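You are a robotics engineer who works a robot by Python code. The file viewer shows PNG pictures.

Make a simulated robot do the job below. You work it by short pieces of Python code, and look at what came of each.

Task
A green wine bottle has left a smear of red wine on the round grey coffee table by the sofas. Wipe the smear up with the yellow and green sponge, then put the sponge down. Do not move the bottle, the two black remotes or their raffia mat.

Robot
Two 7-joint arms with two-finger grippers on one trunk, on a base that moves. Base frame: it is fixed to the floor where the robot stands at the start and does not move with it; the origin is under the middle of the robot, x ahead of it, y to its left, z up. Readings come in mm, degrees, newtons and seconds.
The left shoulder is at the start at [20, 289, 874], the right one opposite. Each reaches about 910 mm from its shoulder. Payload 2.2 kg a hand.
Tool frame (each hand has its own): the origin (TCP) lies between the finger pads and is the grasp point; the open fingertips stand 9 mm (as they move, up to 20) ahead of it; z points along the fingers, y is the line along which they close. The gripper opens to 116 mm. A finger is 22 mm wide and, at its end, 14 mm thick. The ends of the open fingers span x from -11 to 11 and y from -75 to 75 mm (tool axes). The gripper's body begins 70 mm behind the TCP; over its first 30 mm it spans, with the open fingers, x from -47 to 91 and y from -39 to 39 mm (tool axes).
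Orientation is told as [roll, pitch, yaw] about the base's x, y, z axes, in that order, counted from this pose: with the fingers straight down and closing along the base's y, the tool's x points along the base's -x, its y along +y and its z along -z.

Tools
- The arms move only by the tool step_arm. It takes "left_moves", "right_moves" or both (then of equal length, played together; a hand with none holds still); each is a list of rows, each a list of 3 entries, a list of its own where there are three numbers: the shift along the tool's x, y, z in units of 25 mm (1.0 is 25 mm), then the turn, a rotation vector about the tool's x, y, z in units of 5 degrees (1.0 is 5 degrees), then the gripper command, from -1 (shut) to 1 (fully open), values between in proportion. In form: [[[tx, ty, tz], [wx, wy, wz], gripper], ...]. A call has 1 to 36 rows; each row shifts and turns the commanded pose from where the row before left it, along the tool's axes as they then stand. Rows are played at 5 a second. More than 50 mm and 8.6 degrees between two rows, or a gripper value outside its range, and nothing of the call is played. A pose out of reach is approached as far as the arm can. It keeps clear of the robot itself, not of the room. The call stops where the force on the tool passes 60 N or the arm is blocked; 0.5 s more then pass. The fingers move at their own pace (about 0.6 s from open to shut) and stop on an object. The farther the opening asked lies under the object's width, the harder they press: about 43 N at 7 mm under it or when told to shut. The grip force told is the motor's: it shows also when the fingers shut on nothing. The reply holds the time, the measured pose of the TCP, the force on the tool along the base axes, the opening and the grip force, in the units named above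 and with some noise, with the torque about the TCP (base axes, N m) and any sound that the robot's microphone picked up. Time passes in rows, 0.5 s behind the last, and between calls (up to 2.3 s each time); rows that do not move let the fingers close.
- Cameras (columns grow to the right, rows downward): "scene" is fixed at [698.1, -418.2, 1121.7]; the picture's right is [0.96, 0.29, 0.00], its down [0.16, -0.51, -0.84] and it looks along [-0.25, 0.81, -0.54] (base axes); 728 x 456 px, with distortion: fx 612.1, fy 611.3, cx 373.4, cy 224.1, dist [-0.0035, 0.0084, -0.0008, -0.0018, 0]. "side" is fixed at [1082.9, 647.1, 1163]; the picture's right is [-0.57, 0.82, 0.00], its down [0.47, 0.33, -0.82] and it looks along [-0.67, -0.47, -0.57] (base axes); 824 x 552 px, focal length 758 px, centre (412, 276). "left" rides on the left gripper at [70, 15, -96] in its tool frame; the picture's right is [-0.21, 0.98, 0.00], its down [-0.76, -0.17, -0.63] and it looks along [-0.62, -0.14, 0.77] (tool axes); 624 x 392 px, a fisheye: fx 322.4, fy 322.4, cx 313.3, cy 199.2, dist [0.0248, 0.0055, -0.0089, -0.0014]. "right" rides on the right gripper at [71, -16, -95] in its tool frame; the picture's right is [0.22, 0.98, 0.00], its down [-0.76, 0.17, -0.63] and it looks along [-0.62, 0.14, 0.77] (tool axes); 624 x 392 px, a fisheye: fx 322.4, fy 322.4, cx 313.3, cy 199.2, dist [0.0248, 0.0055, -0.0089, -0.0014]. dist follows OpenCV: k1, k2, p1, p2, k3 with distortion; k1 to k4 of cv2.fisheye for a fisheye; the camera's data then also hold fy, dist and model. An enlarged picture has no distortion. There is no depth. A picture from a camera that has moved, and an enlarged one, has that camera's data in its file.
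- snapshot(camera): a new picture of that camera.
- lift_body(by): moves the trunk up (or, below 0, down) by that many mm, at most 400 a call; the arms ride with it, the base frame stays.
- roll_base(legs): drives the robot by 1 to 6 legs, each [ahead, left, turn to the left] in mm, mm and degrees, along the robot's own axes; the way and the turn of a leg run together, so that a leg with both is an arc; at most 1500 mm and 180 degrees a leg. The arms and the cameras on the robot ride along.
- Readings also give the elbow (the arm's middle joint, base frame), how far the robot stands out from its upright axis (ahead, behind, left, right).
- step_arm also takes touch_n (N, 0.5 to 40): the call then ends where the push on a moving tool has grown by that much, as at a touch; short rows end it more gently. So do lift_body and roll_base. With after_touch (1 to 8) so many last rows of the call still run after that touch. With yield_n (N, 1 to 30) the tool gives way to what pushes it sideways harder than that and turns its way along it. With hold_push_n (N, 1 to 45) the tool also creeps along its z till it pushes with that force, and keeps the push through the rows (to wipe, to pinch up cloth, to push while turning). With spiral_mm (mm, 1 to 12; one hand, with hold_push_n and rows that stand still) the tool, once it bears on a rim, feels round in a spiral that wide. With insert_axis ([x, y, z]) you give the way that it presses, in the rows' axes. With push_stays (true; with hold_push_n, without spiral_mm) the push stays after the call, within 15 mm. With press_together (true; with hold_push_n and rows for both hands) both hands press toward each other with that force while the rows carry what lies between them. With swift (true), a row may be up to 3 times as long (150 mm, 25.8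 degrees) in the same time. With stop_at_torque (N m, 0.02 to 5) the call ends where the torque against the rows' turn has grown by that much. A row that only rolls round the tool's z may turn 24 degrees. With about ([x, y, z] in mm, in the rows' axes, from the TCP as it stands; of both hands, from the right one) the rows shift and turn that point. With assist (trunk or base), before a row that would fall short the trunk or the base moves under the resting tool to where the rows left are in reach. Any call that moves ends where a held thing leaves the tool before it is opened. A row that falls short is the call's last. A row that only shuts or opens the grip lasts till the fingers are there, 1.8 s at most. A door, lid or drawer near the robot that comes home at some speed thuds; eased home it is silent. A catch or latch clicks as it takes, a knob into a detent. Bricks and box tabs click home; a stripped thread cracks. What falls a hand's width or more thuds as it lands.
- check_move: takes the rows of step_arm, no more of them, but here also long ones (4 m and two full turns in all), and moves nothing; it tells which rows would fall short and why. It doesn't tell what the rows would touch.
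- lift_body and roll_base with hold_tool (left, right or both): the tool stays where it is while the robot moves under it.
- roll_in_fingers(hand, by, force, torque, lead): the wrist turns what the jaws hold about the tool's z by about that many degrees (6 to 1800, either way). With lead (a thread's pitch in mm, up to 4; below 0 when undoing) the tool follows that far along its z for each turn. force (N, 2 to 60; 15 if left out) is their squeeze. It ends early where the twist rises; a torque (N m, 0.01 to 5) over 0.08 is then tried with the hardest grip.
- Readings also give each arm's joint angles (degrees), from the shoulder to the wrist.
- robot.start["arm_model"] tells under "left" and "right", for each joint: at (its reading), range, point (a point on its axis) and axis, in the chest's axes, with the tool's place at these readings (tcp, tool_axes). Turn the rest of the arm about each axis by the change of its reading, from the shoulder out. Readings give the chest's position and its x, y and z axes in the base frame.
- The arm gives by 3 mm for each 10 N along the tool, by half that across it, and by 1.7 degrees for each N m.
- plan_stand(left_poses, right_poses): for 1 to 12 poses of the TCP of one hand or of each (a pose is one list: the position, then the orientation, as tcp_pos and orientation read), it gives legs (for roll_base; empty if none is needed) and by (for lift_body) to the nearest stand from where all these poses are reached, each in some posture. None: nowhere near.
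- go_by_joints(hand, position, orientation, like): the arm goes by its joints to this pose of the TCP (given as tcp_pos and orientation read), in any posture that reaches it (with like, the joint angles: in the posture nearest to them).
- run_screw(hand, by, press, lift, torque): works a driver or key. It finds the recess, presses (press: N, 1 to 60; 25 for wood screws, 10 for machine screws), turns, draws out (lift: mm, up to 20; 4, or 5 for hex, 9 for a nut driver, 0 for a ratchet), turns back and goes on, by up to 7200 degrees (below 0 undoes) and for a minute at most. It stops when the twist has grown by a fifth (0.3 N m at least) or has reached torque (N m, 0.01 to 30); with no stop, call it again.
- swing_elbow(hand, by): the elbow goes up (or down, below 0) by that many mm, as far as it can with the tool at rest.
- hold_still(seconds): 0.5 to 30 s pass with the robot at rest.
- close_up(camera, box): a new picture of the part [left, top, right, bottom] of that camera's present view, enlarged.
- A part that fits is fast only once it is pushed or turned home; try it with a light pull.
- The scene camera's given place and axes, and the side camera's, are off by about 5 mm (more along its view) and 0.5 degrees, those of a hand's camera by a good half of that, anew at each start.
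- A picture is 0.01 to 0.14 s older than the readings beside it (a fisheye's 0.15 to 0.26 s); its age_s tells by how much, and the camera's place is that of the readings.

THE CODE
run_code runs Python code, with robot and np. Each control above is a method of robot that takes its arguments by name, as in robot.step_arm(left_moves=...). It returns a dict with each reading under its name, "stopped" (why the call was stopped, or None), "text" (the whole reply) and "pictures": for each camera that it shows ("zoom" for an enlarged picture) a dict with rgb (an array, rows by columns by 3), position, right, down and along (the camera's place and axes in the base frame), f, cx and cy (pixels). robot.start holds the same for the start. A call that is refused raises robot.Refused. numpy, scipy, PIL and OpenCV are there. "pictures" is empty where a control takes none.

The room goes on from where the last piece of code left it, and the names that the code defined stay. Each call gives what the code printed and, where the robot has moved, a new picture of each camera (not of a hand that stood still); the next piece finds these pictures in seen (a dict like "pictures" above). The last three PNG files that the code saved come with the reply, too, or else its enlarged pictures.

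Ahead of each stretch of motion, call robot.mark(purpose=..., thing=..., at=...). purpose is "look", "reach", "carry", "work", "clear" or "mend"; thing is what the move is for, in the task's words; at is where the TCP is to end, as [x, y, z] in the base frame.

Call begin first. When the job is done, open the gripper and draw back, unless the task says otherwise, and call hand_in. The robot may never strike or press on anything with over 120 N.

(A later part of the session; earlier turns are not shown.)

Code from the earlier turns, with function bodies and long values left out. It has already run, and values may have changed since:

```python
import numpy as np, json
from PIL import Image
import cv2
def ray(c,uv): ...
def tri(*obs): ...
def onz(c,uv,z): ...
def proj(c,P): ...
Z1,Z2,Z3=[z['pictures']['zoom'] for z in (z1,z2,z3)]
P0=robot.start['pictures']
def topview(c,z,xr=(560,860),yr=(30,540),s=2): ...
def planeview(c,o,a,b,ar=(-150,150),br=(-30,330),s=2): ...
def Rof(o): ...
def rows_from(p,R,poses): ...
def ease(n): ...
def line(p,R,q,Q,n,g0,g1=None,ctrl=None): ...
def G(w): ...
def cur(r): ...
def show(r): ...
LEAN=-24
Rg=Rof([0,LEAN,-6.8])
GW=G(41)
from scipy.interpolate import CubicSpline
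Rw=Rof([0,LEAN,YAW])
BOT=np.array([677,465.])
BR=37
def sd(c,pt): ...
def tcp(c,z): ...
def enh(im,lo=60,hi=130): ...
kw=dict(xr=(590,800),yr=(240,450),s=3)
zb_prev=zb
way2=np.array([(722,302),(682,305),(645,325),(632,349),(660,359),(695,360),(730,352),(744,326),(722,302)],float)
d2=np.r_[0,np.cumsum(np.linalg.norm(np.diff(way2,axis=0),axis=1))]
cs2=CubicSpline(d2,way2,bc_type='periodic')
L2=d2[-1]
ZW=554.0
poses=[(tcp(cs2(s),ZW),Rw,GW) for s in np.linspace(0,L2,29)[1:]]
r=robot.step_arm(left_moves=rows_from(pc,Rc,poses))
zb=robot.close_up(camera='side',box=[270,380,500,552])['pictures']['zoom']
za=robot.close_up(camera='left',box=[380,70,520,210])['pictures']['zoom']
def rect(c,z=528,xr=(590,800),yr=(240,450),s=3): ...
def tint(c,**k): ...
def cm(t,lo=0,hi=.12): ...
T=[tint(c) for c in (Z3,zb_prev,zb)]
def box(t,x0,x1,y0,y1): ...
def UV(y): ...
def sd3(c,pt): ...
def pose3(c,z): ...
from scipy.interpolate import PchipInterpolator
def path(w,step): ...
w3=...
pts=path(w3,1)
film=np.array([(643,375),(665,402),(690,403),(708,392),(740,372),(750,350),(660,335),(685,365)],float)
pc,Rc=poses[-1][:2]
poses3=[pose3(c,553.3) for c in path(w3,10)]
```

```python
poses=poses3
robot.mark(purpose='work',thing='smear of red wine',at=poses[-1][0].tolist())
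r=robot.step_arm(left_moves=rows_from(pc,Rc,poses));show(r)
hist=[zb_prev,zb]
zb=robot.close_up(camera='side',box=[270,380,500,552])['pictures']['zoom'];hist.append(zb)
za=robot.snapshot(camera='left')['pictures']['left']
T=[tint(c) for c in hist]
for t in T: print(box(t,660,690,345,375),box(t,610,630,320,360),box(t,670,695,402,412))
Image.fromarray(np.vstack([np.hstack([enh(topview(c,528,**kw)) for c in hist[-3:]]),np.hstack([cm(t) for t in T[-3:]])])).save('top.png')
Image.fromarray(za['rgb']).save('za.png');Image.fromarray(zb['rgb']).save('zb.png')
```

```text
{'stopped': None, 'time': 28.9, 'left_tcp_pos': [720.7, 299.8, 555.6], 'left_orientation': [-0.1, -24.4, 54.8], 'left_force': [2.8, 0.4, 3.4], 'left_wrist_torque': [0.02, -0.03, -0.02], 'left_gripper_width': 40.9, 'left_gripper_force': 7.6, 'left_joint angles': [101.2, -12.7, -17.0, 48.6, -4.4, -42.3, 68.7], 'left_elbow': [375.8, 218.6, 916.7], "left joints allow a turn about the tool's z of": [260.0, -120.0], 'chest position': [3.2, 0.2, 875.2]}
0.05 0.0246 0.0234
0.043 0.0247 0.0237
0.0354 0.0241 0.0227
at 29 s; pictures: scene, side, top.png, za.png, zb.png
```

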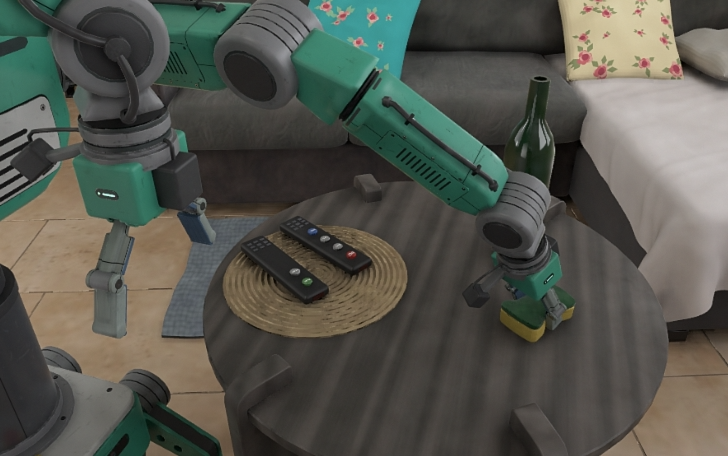

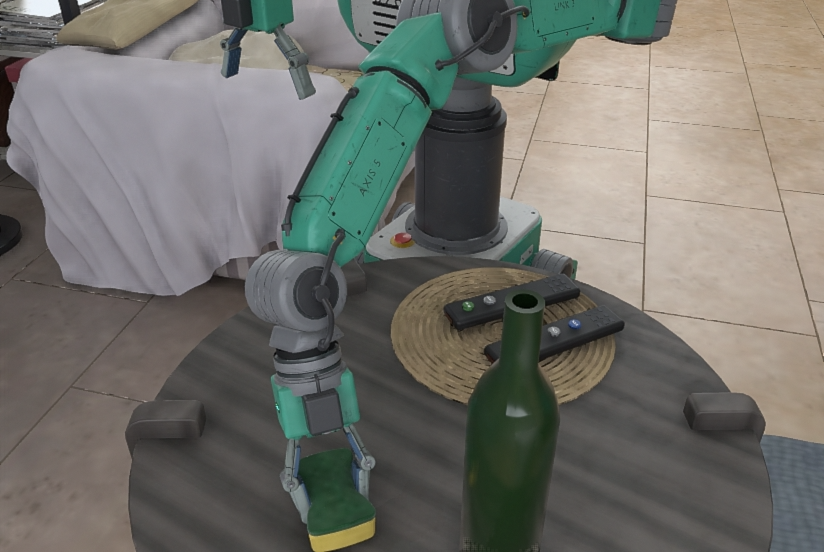

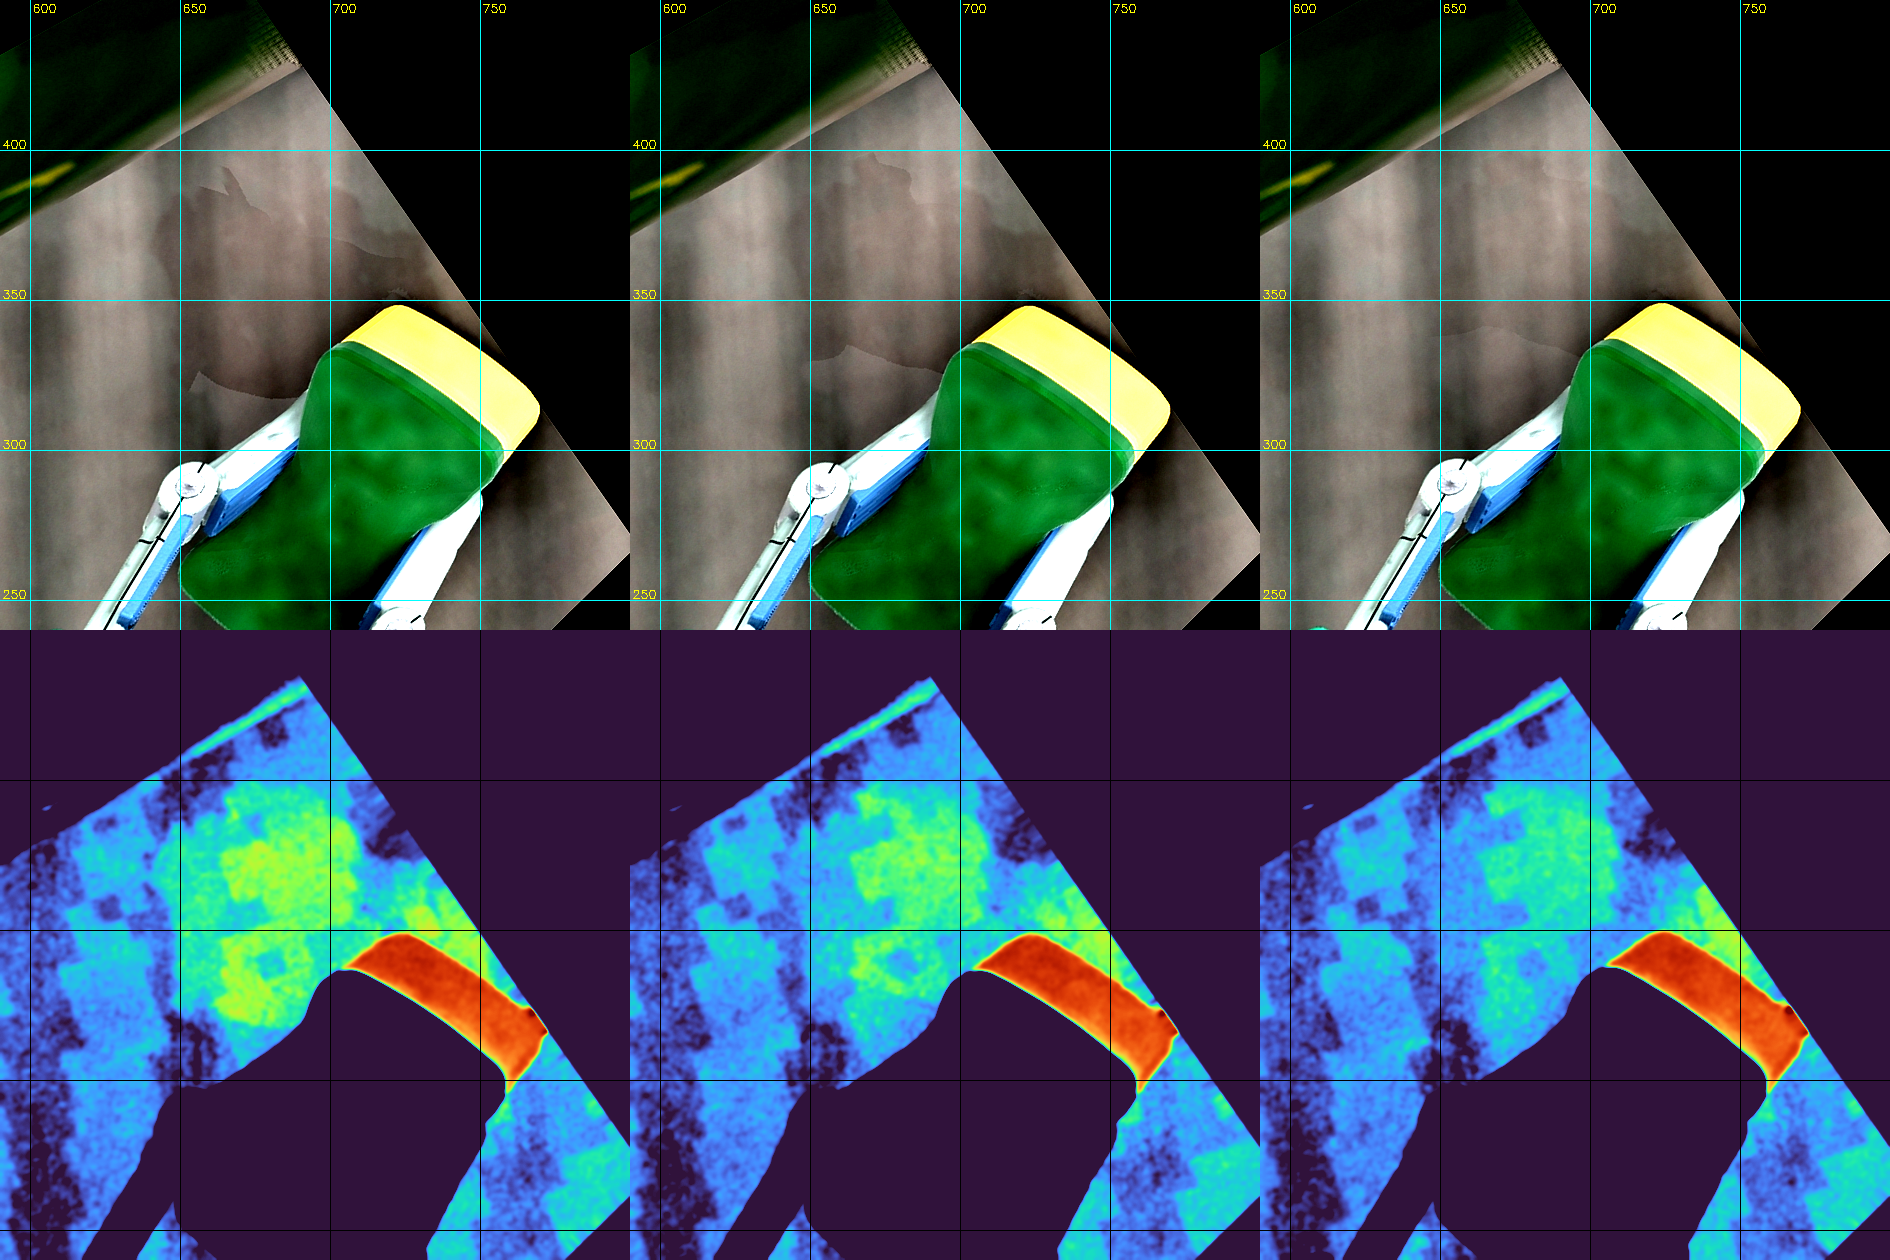

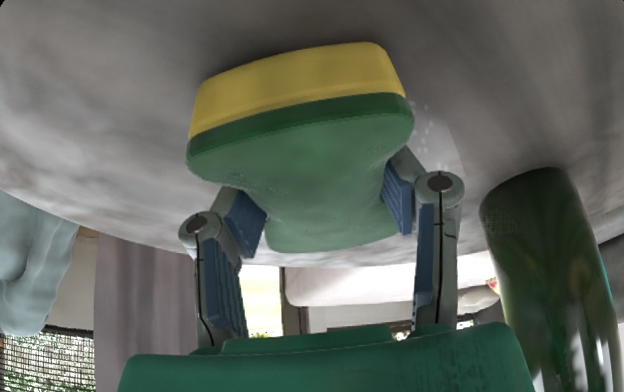

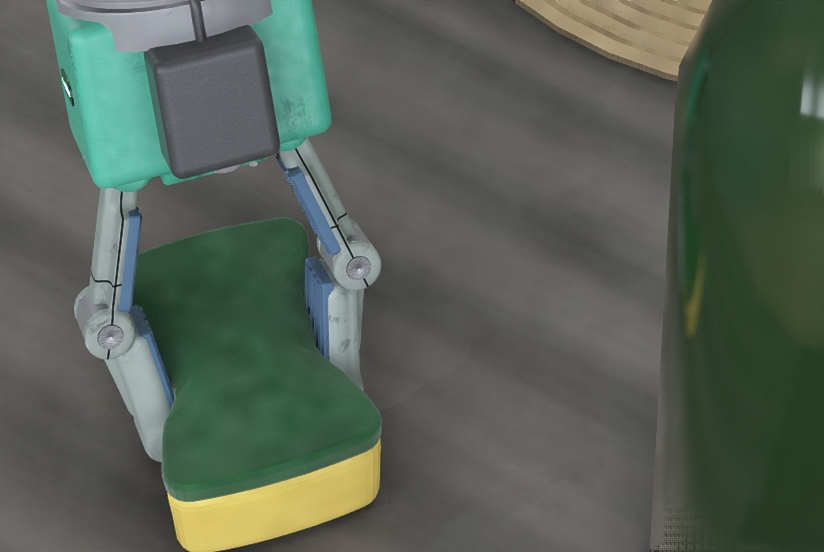

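```python
pc,Rc=poses[-1][:2]
w4=[(722,302,55),(688,314,64),(650,335,73),(630,357,75),(646,365,76),(680,364,76),(712,362,66),(738,352,55),(744,325,52),(730,285,42),(715,255,32)]
poses=[pose3(c,553.3) for c in path(w4,10)]
ck=robot.check_move(left_moves=rows_from(pc,Rc,poses))['text'];print(len(poses),ck)
assert 'every row' in ck
robot.mark(purpose='work',thing='smear of red wine',at=poses[-1][0].tolist())
r=robot.step_arm(left_moves=rows_from(pc,Rc,poses));show(r)
zb=robot.close_up(camera='side',box=[270,380,500,552])['pictures']['zoom'];hist.append(zb)
za=robot.close_up(camera='left',box=[400,50,620,250])['pictures']['zoom']
T=[tint(c) for c in hist]
for t in T: print(box(t,660,690,345,375),box(t,610,630,320,360),box(t,670,695,402,412))
Image.fromarray(np.vstack([np.hstack([enh(topview(c,528,**kw)) for c in hist[-2:]]),np.hstack([cm(t) for t in T[-2:]])])).save('top.png')
Image.fromarray(za['rgb']).save('za.png');Image.fromarray(zb['rgb']).save('zb.png')
```

```text
33 every row is in reach
{'stopped': None, 'time': 35.9, 'left_tcp_pos': [713.5, 253.9, 554.8], 'left_orientation': [0.0, -24.4, 32.0], 'left_force': [1.2, 3.9, 4.2], 'left_wrist_torque': [0.07, 0.01, -0.04], 'left_gripper_width': 40.9, 'left_gripper_force': 6.8, 'left_joint angles': [107.3, -14.1, -10.4, 61.0, -6.1, -28.3, 49.6], 'left_elbow': [367.0, 203.6, 950.3], "left joints allow a turn about the tool's z of": [250.0, -110.0], 'chest position': [3.2, 0.4, 875.2]}
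0.05 0.0246 0.0234
0.043 0.0247 0.0237
0.0354 0.0241 0.0227
0.0317 0.0238 0.0234
at 36 s; pictures: scene, left, side, top.png, za.png, zb.png
```

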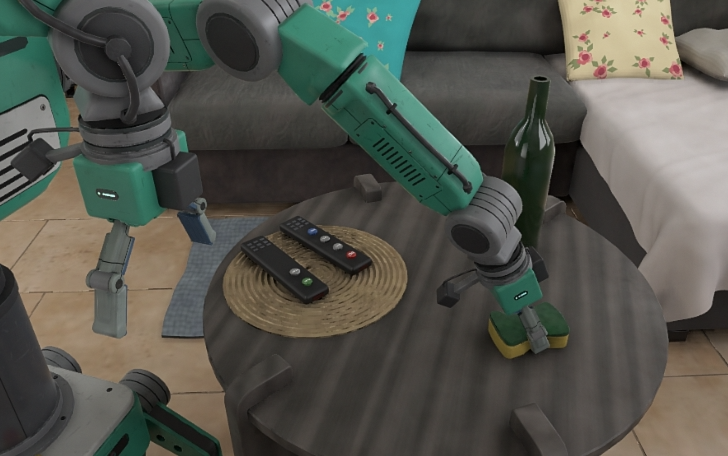

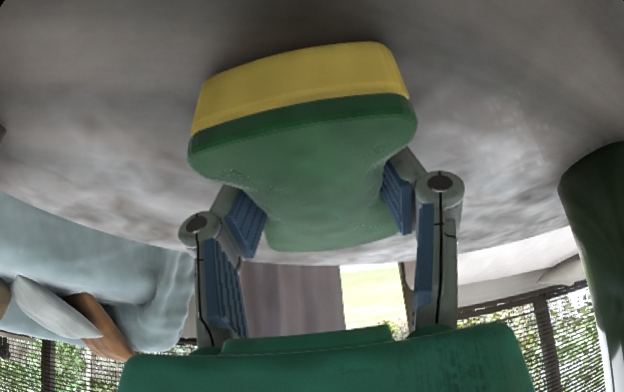

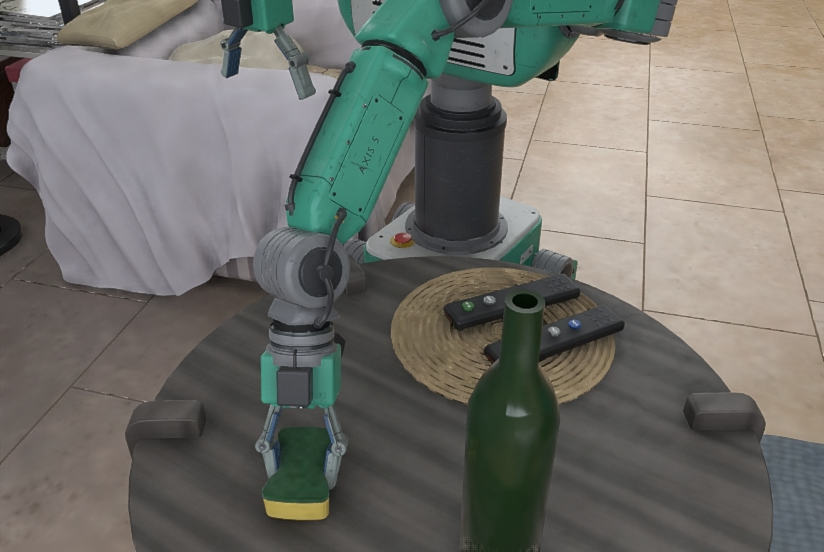

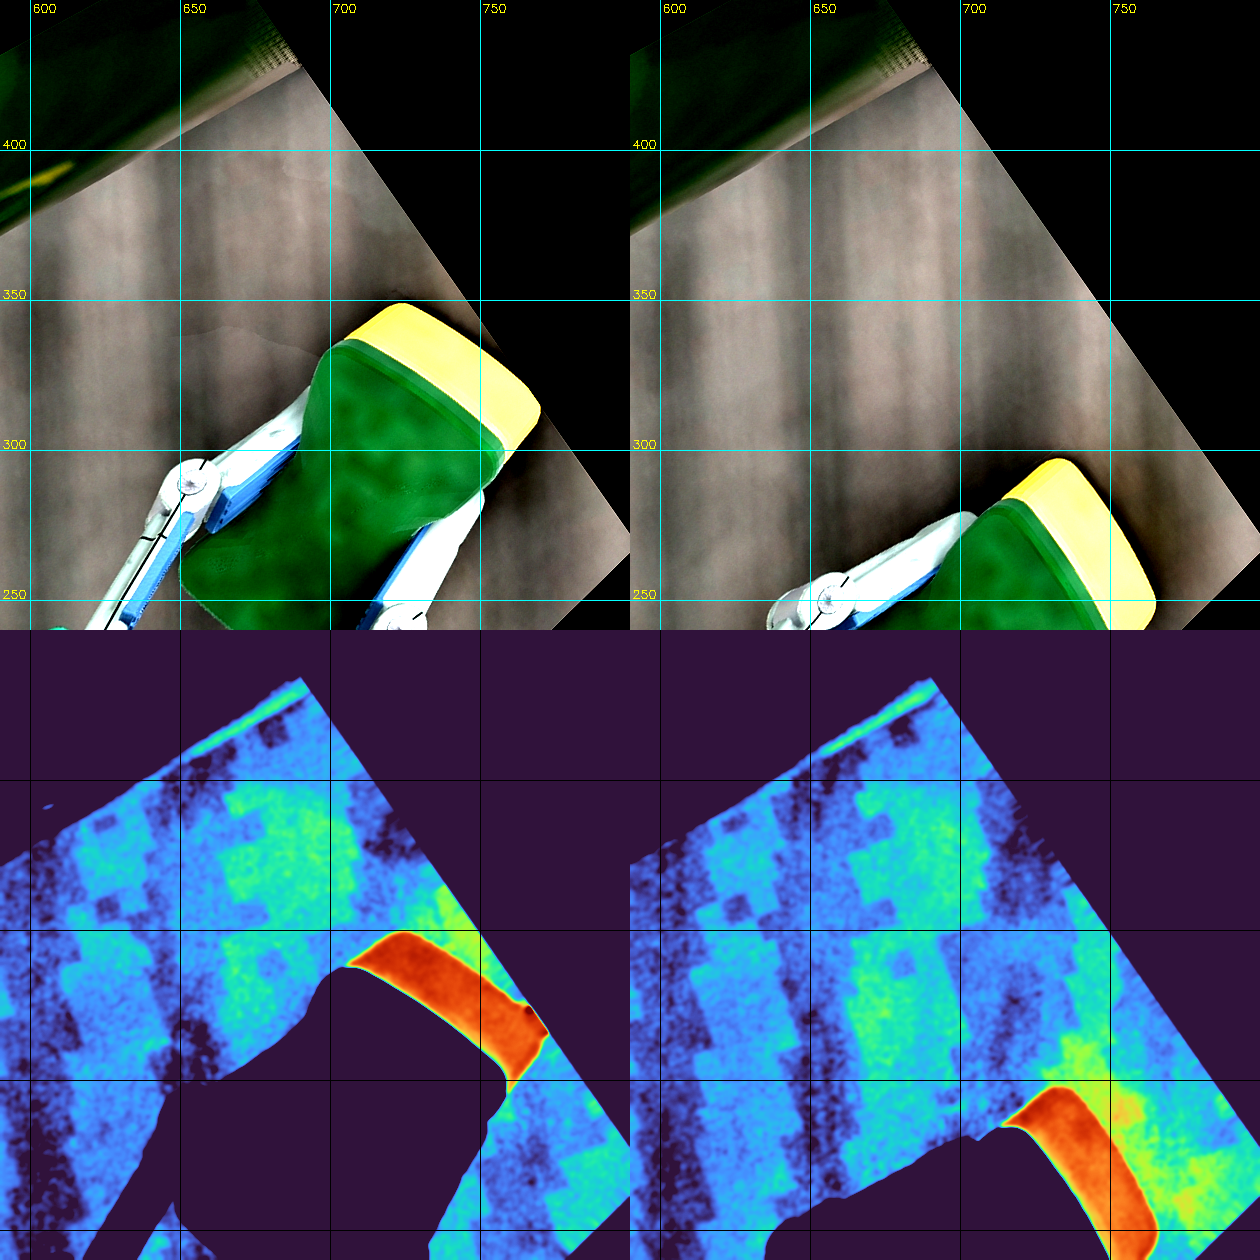

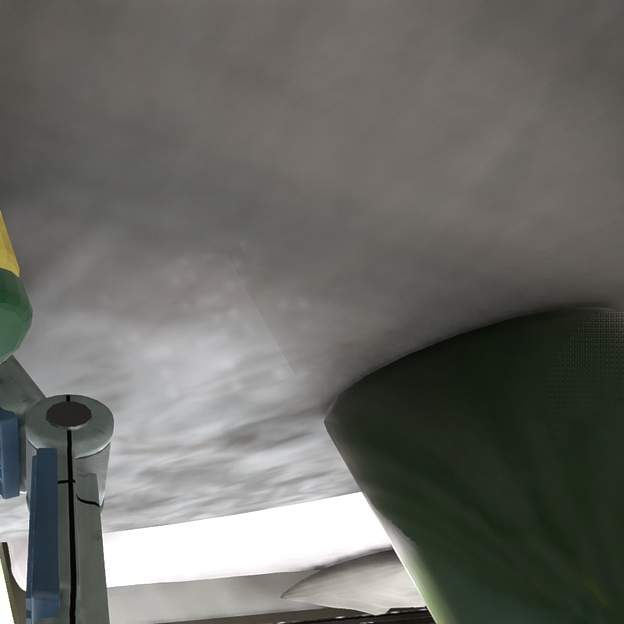

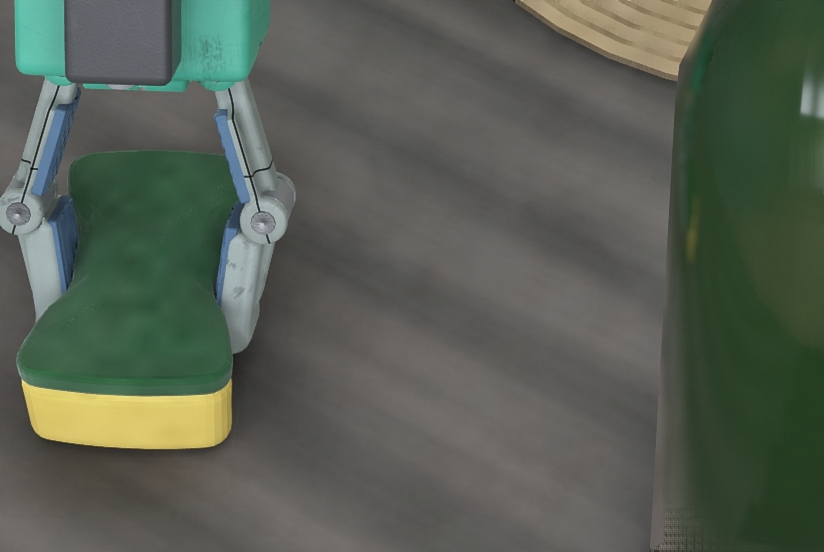

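```python
pc,Rc=poses[-1][:2]
home=np.array([686.5,169,556.5])
poses=line(pc,Rc,home,Rg,12,GW,ctrl=[pc+[0,-5,35],home+[0,3,35]])
robot.mark(purpose='carry',thing='yellow and green sponge',at=home.tolist())
r=robot.step_arm(left_moves=rows_from(pc,Rc,poses));show(r)
zb=robot.close_up(camera='side',box=[270,380,500,552])['pictures']['zoom'];hist.append(zb)
zc=robot.close_up(camera='scene',box=[440,250,600,420])['pictures']['zoom']
t=tint(zb);print(box(t,660,690,345,375),box(t,610,630,320,360),box(t,670,695,402,412))
Image.fromarray(np.hstack([enh(topview(zb,528,**kw)),cm(t),cm(tint(Z3))])).save('top.png')
Image.fromarray(zc['rgb']).save('za.png');Image.fromarray(zb['rgb']).save('zb.png')
```

```text
{'stopped': None, 'time': 38.5, 'left_tcp_pos': [686.0, 169.5, 557.7], 'left_orientation': [0.1, -24.1, -6.7], 'left_force': [-0.7, 0.3, 1.2], 'left_wrist_torque': [-0.01, -0.02, 0.03], 'left_gripper_width': 40.9, 'left_gripper_force': 6.8, 'left_joint angles': [112.7, -7.6, 7.5, 72.2, -17.7, -16.9, 18.3], 'left_elbow': [362.9, 235.5, 987.4], "left joints allow a turn about the tool's z of": [220.0, -160.0], 'chest position': [3.4, 0.3, 875.2]}
0.0271 0.0243 0.0254
at 39 s; pictures: scene, left, side, top.png, za.png, zb.png
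```

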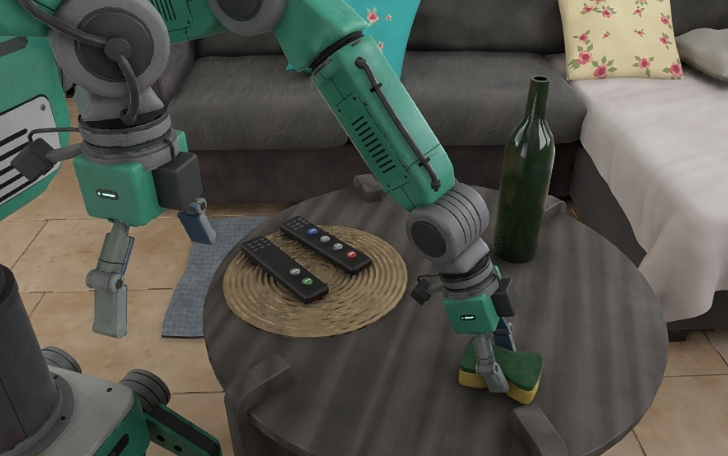

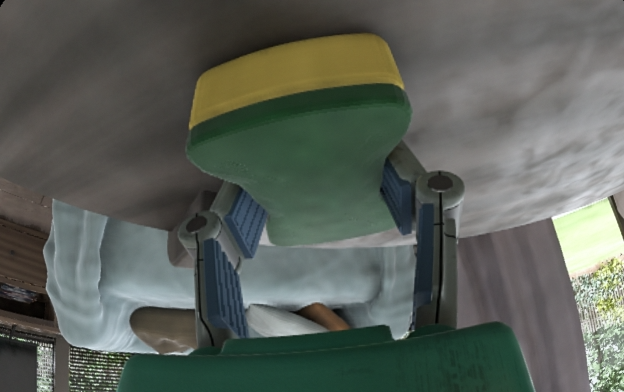

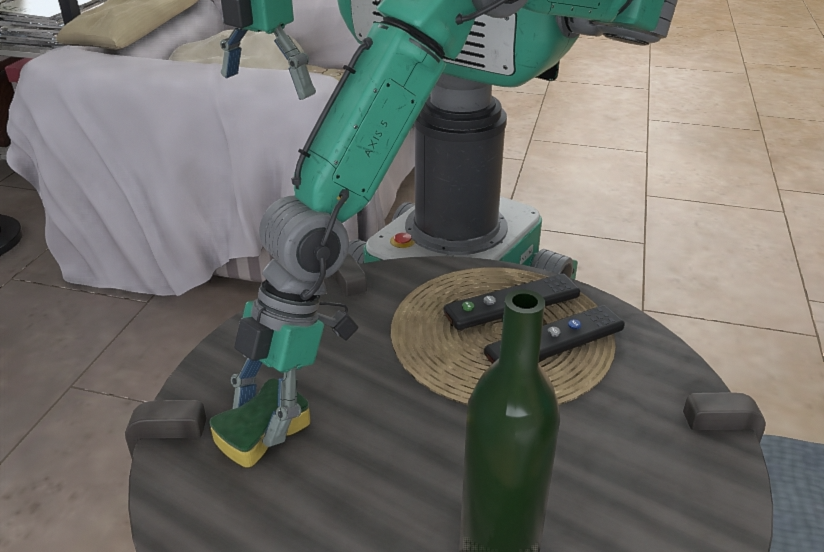

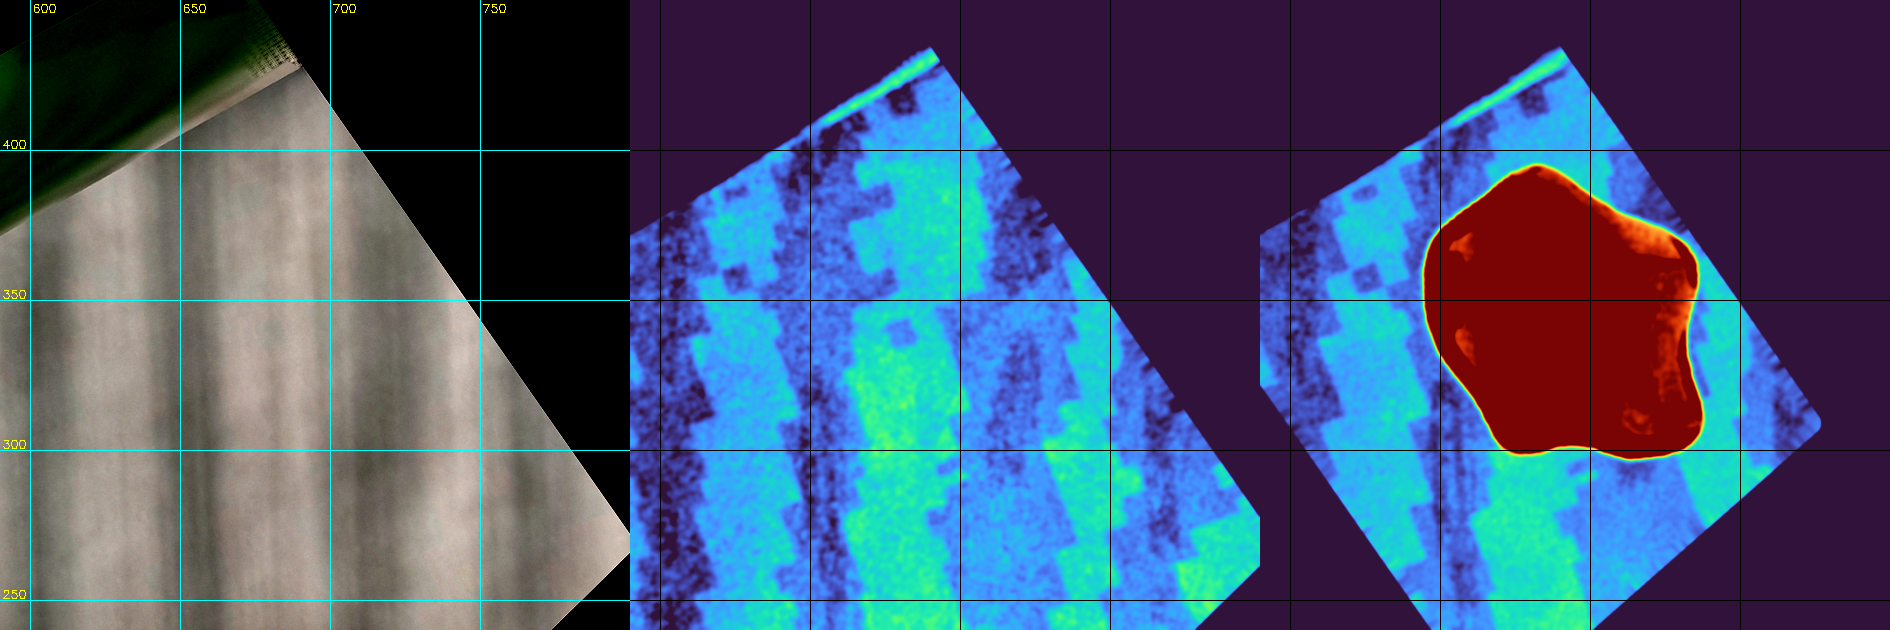

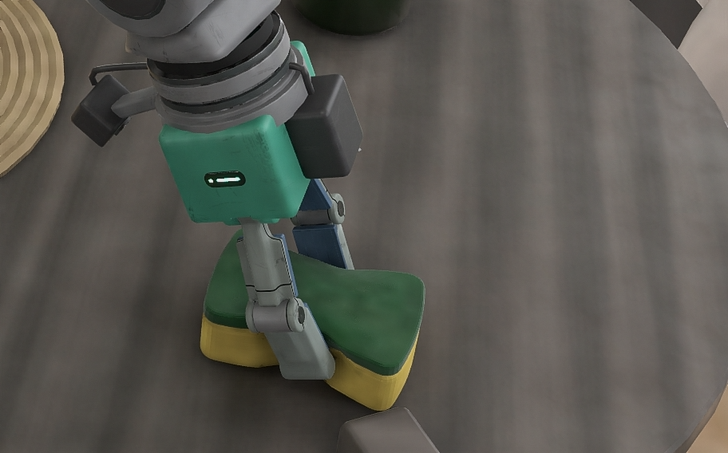

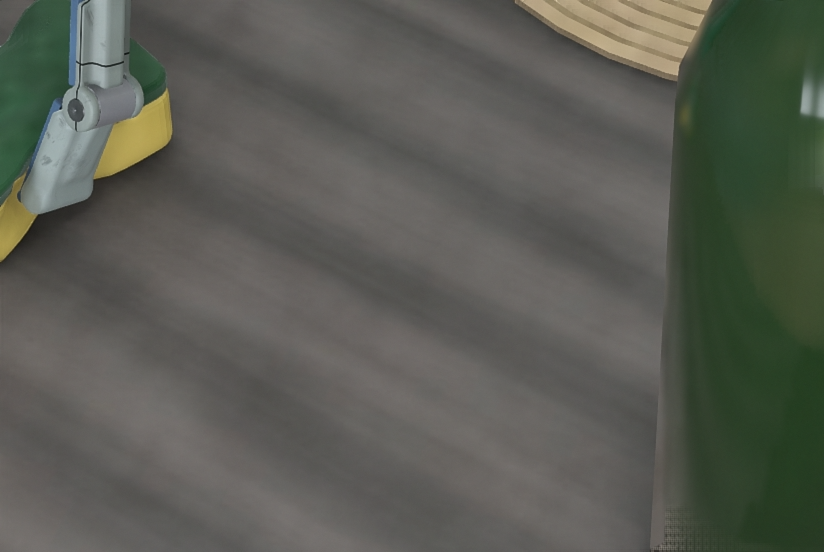

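```python
away=home-Rg[:,2]*170
robot.mark(purpose='clear',thing='yellow and green sponge',at=away.tolist())
up=line(home,Rg,away,Rg,9,G(84))
up=[(q,Q,G(84) if i<4 else 1.0) for i,(q,Q,g) in enumerate(up)]
r=robot.step_arm(left_moves=[[[0,0,0],[0,0,0],G(84)]]+rows_from(home,Rg,up));show(r)
zc=robot.close_up(camera='scene',box=[440,250,600,420])['pictures']['zoom']
zb=robot.close_up(camera='side',box=[180,340,500,552])['pictures']['zoom']
s1=robot.snapshot(camera='side')['pictures']['side'];s2=robot.snapshot(camera='scene')['pictures']['scene']
df=lambda a,b:np.clip(np.abs(a['rgb'].astype(int)-b['rgb'].astype(int))*4,0,255).astype(np.uint8)
D=np.zeros((552,824+728,3),np.uint8);D[:,:824]=df(s1,P0['side']);D[:456,824:]=df(s2,P0['scene'])
Image.fromarray(D).save('top.png');Image.fromarray(zc['rgb']).save('za.png');Image.fromarray(zb['rgb']).save('zb.png')
```

```text
{'stopped': None, 'time': 41.4, 'left_tcp_pos': [618.4, 176.9, 711.8], 'left_orientation': [0.0, -24.0, -7.0], 'left_force': [-0.3, 0.4, 0.7], 'left_wrist_torque': [0.03, 0.01, -0.05], 'left_gripper_width': 114.5, 'left_gripper_force': 0.1, 'left_joint angles': [138.3, -4.1, 11.8, 94.6, -18.4, -20.4, 19.3], 'left_elbow': [284.2, 253.1, 1125.3], "left joints allow a turn about the tool's z of": [230.0, -100.0], 'chest position': [3.4, 0.1, 873.0]}
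at 41 s; pictures: scene, left, side, top.png, za.png, zb.png
```

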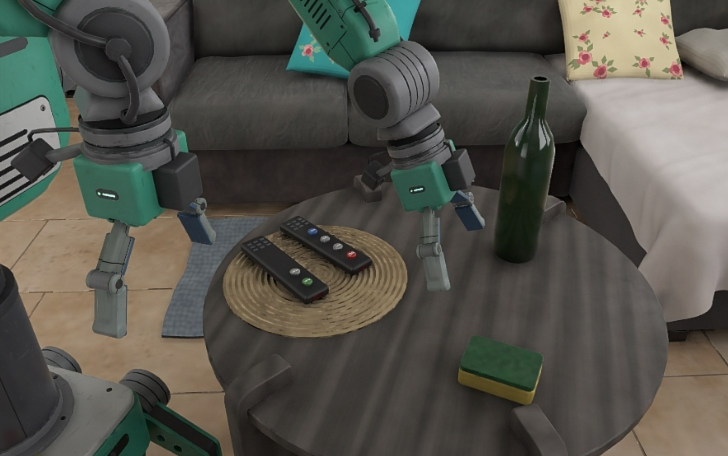

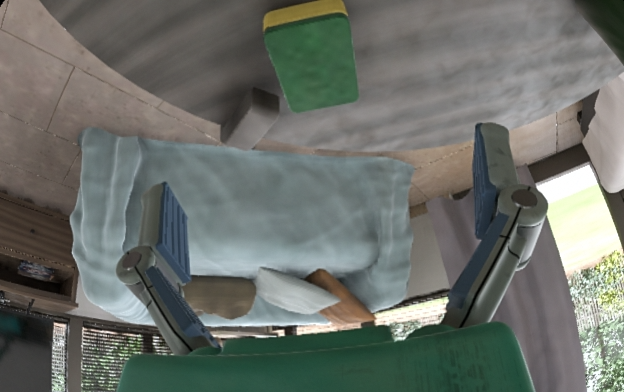

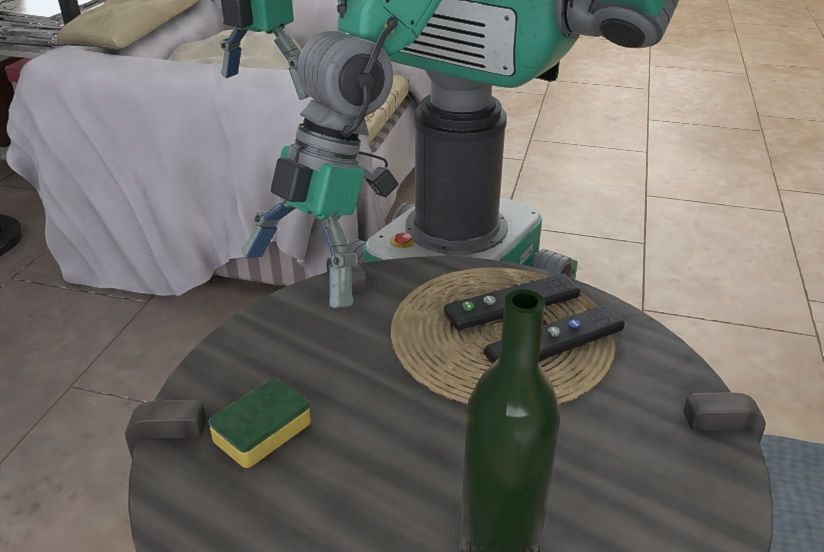

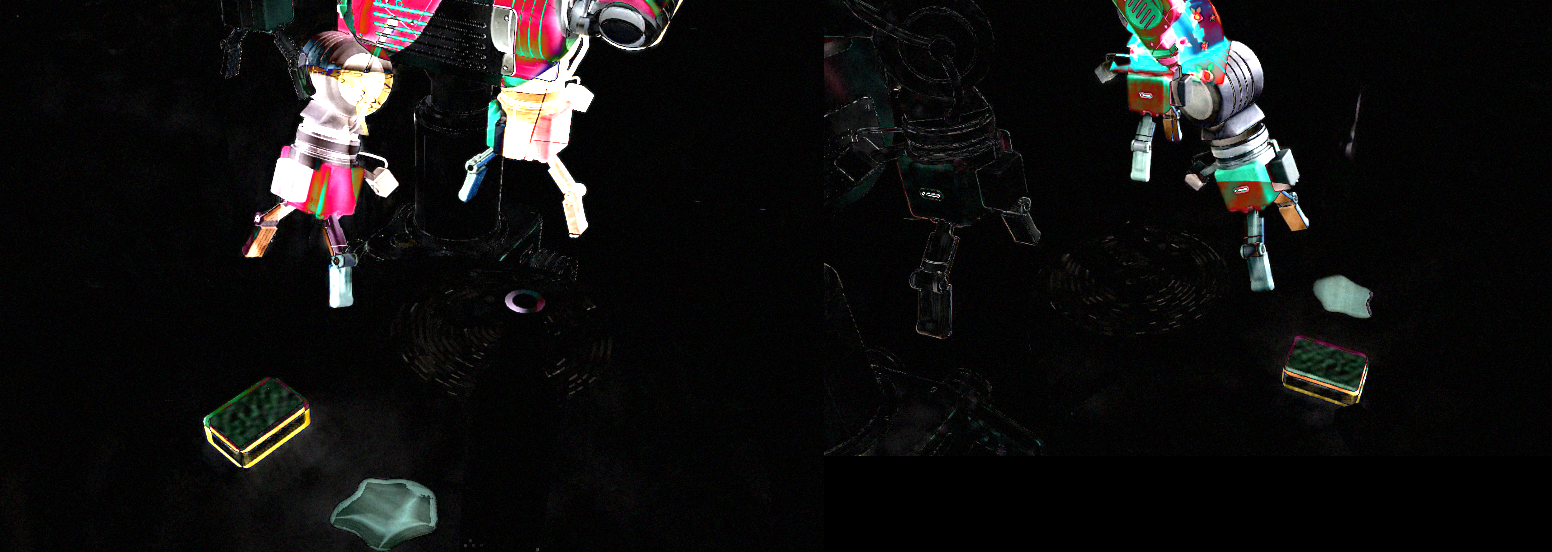

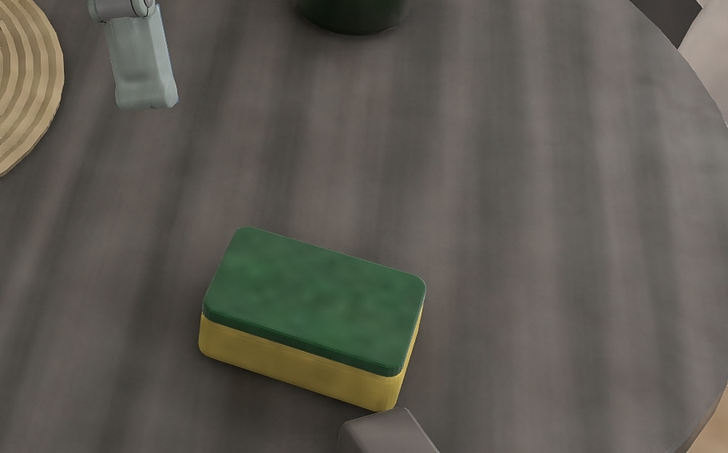

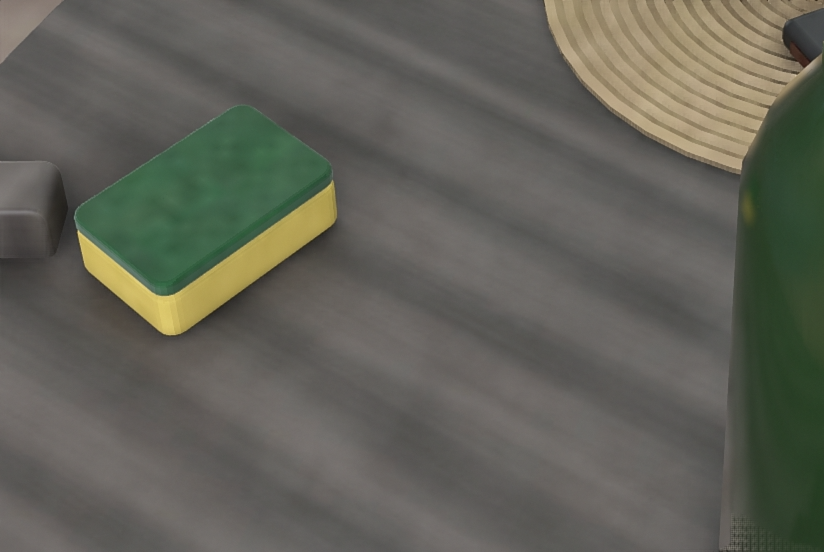

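Request:
hand_in()

```text
Handed in.
```

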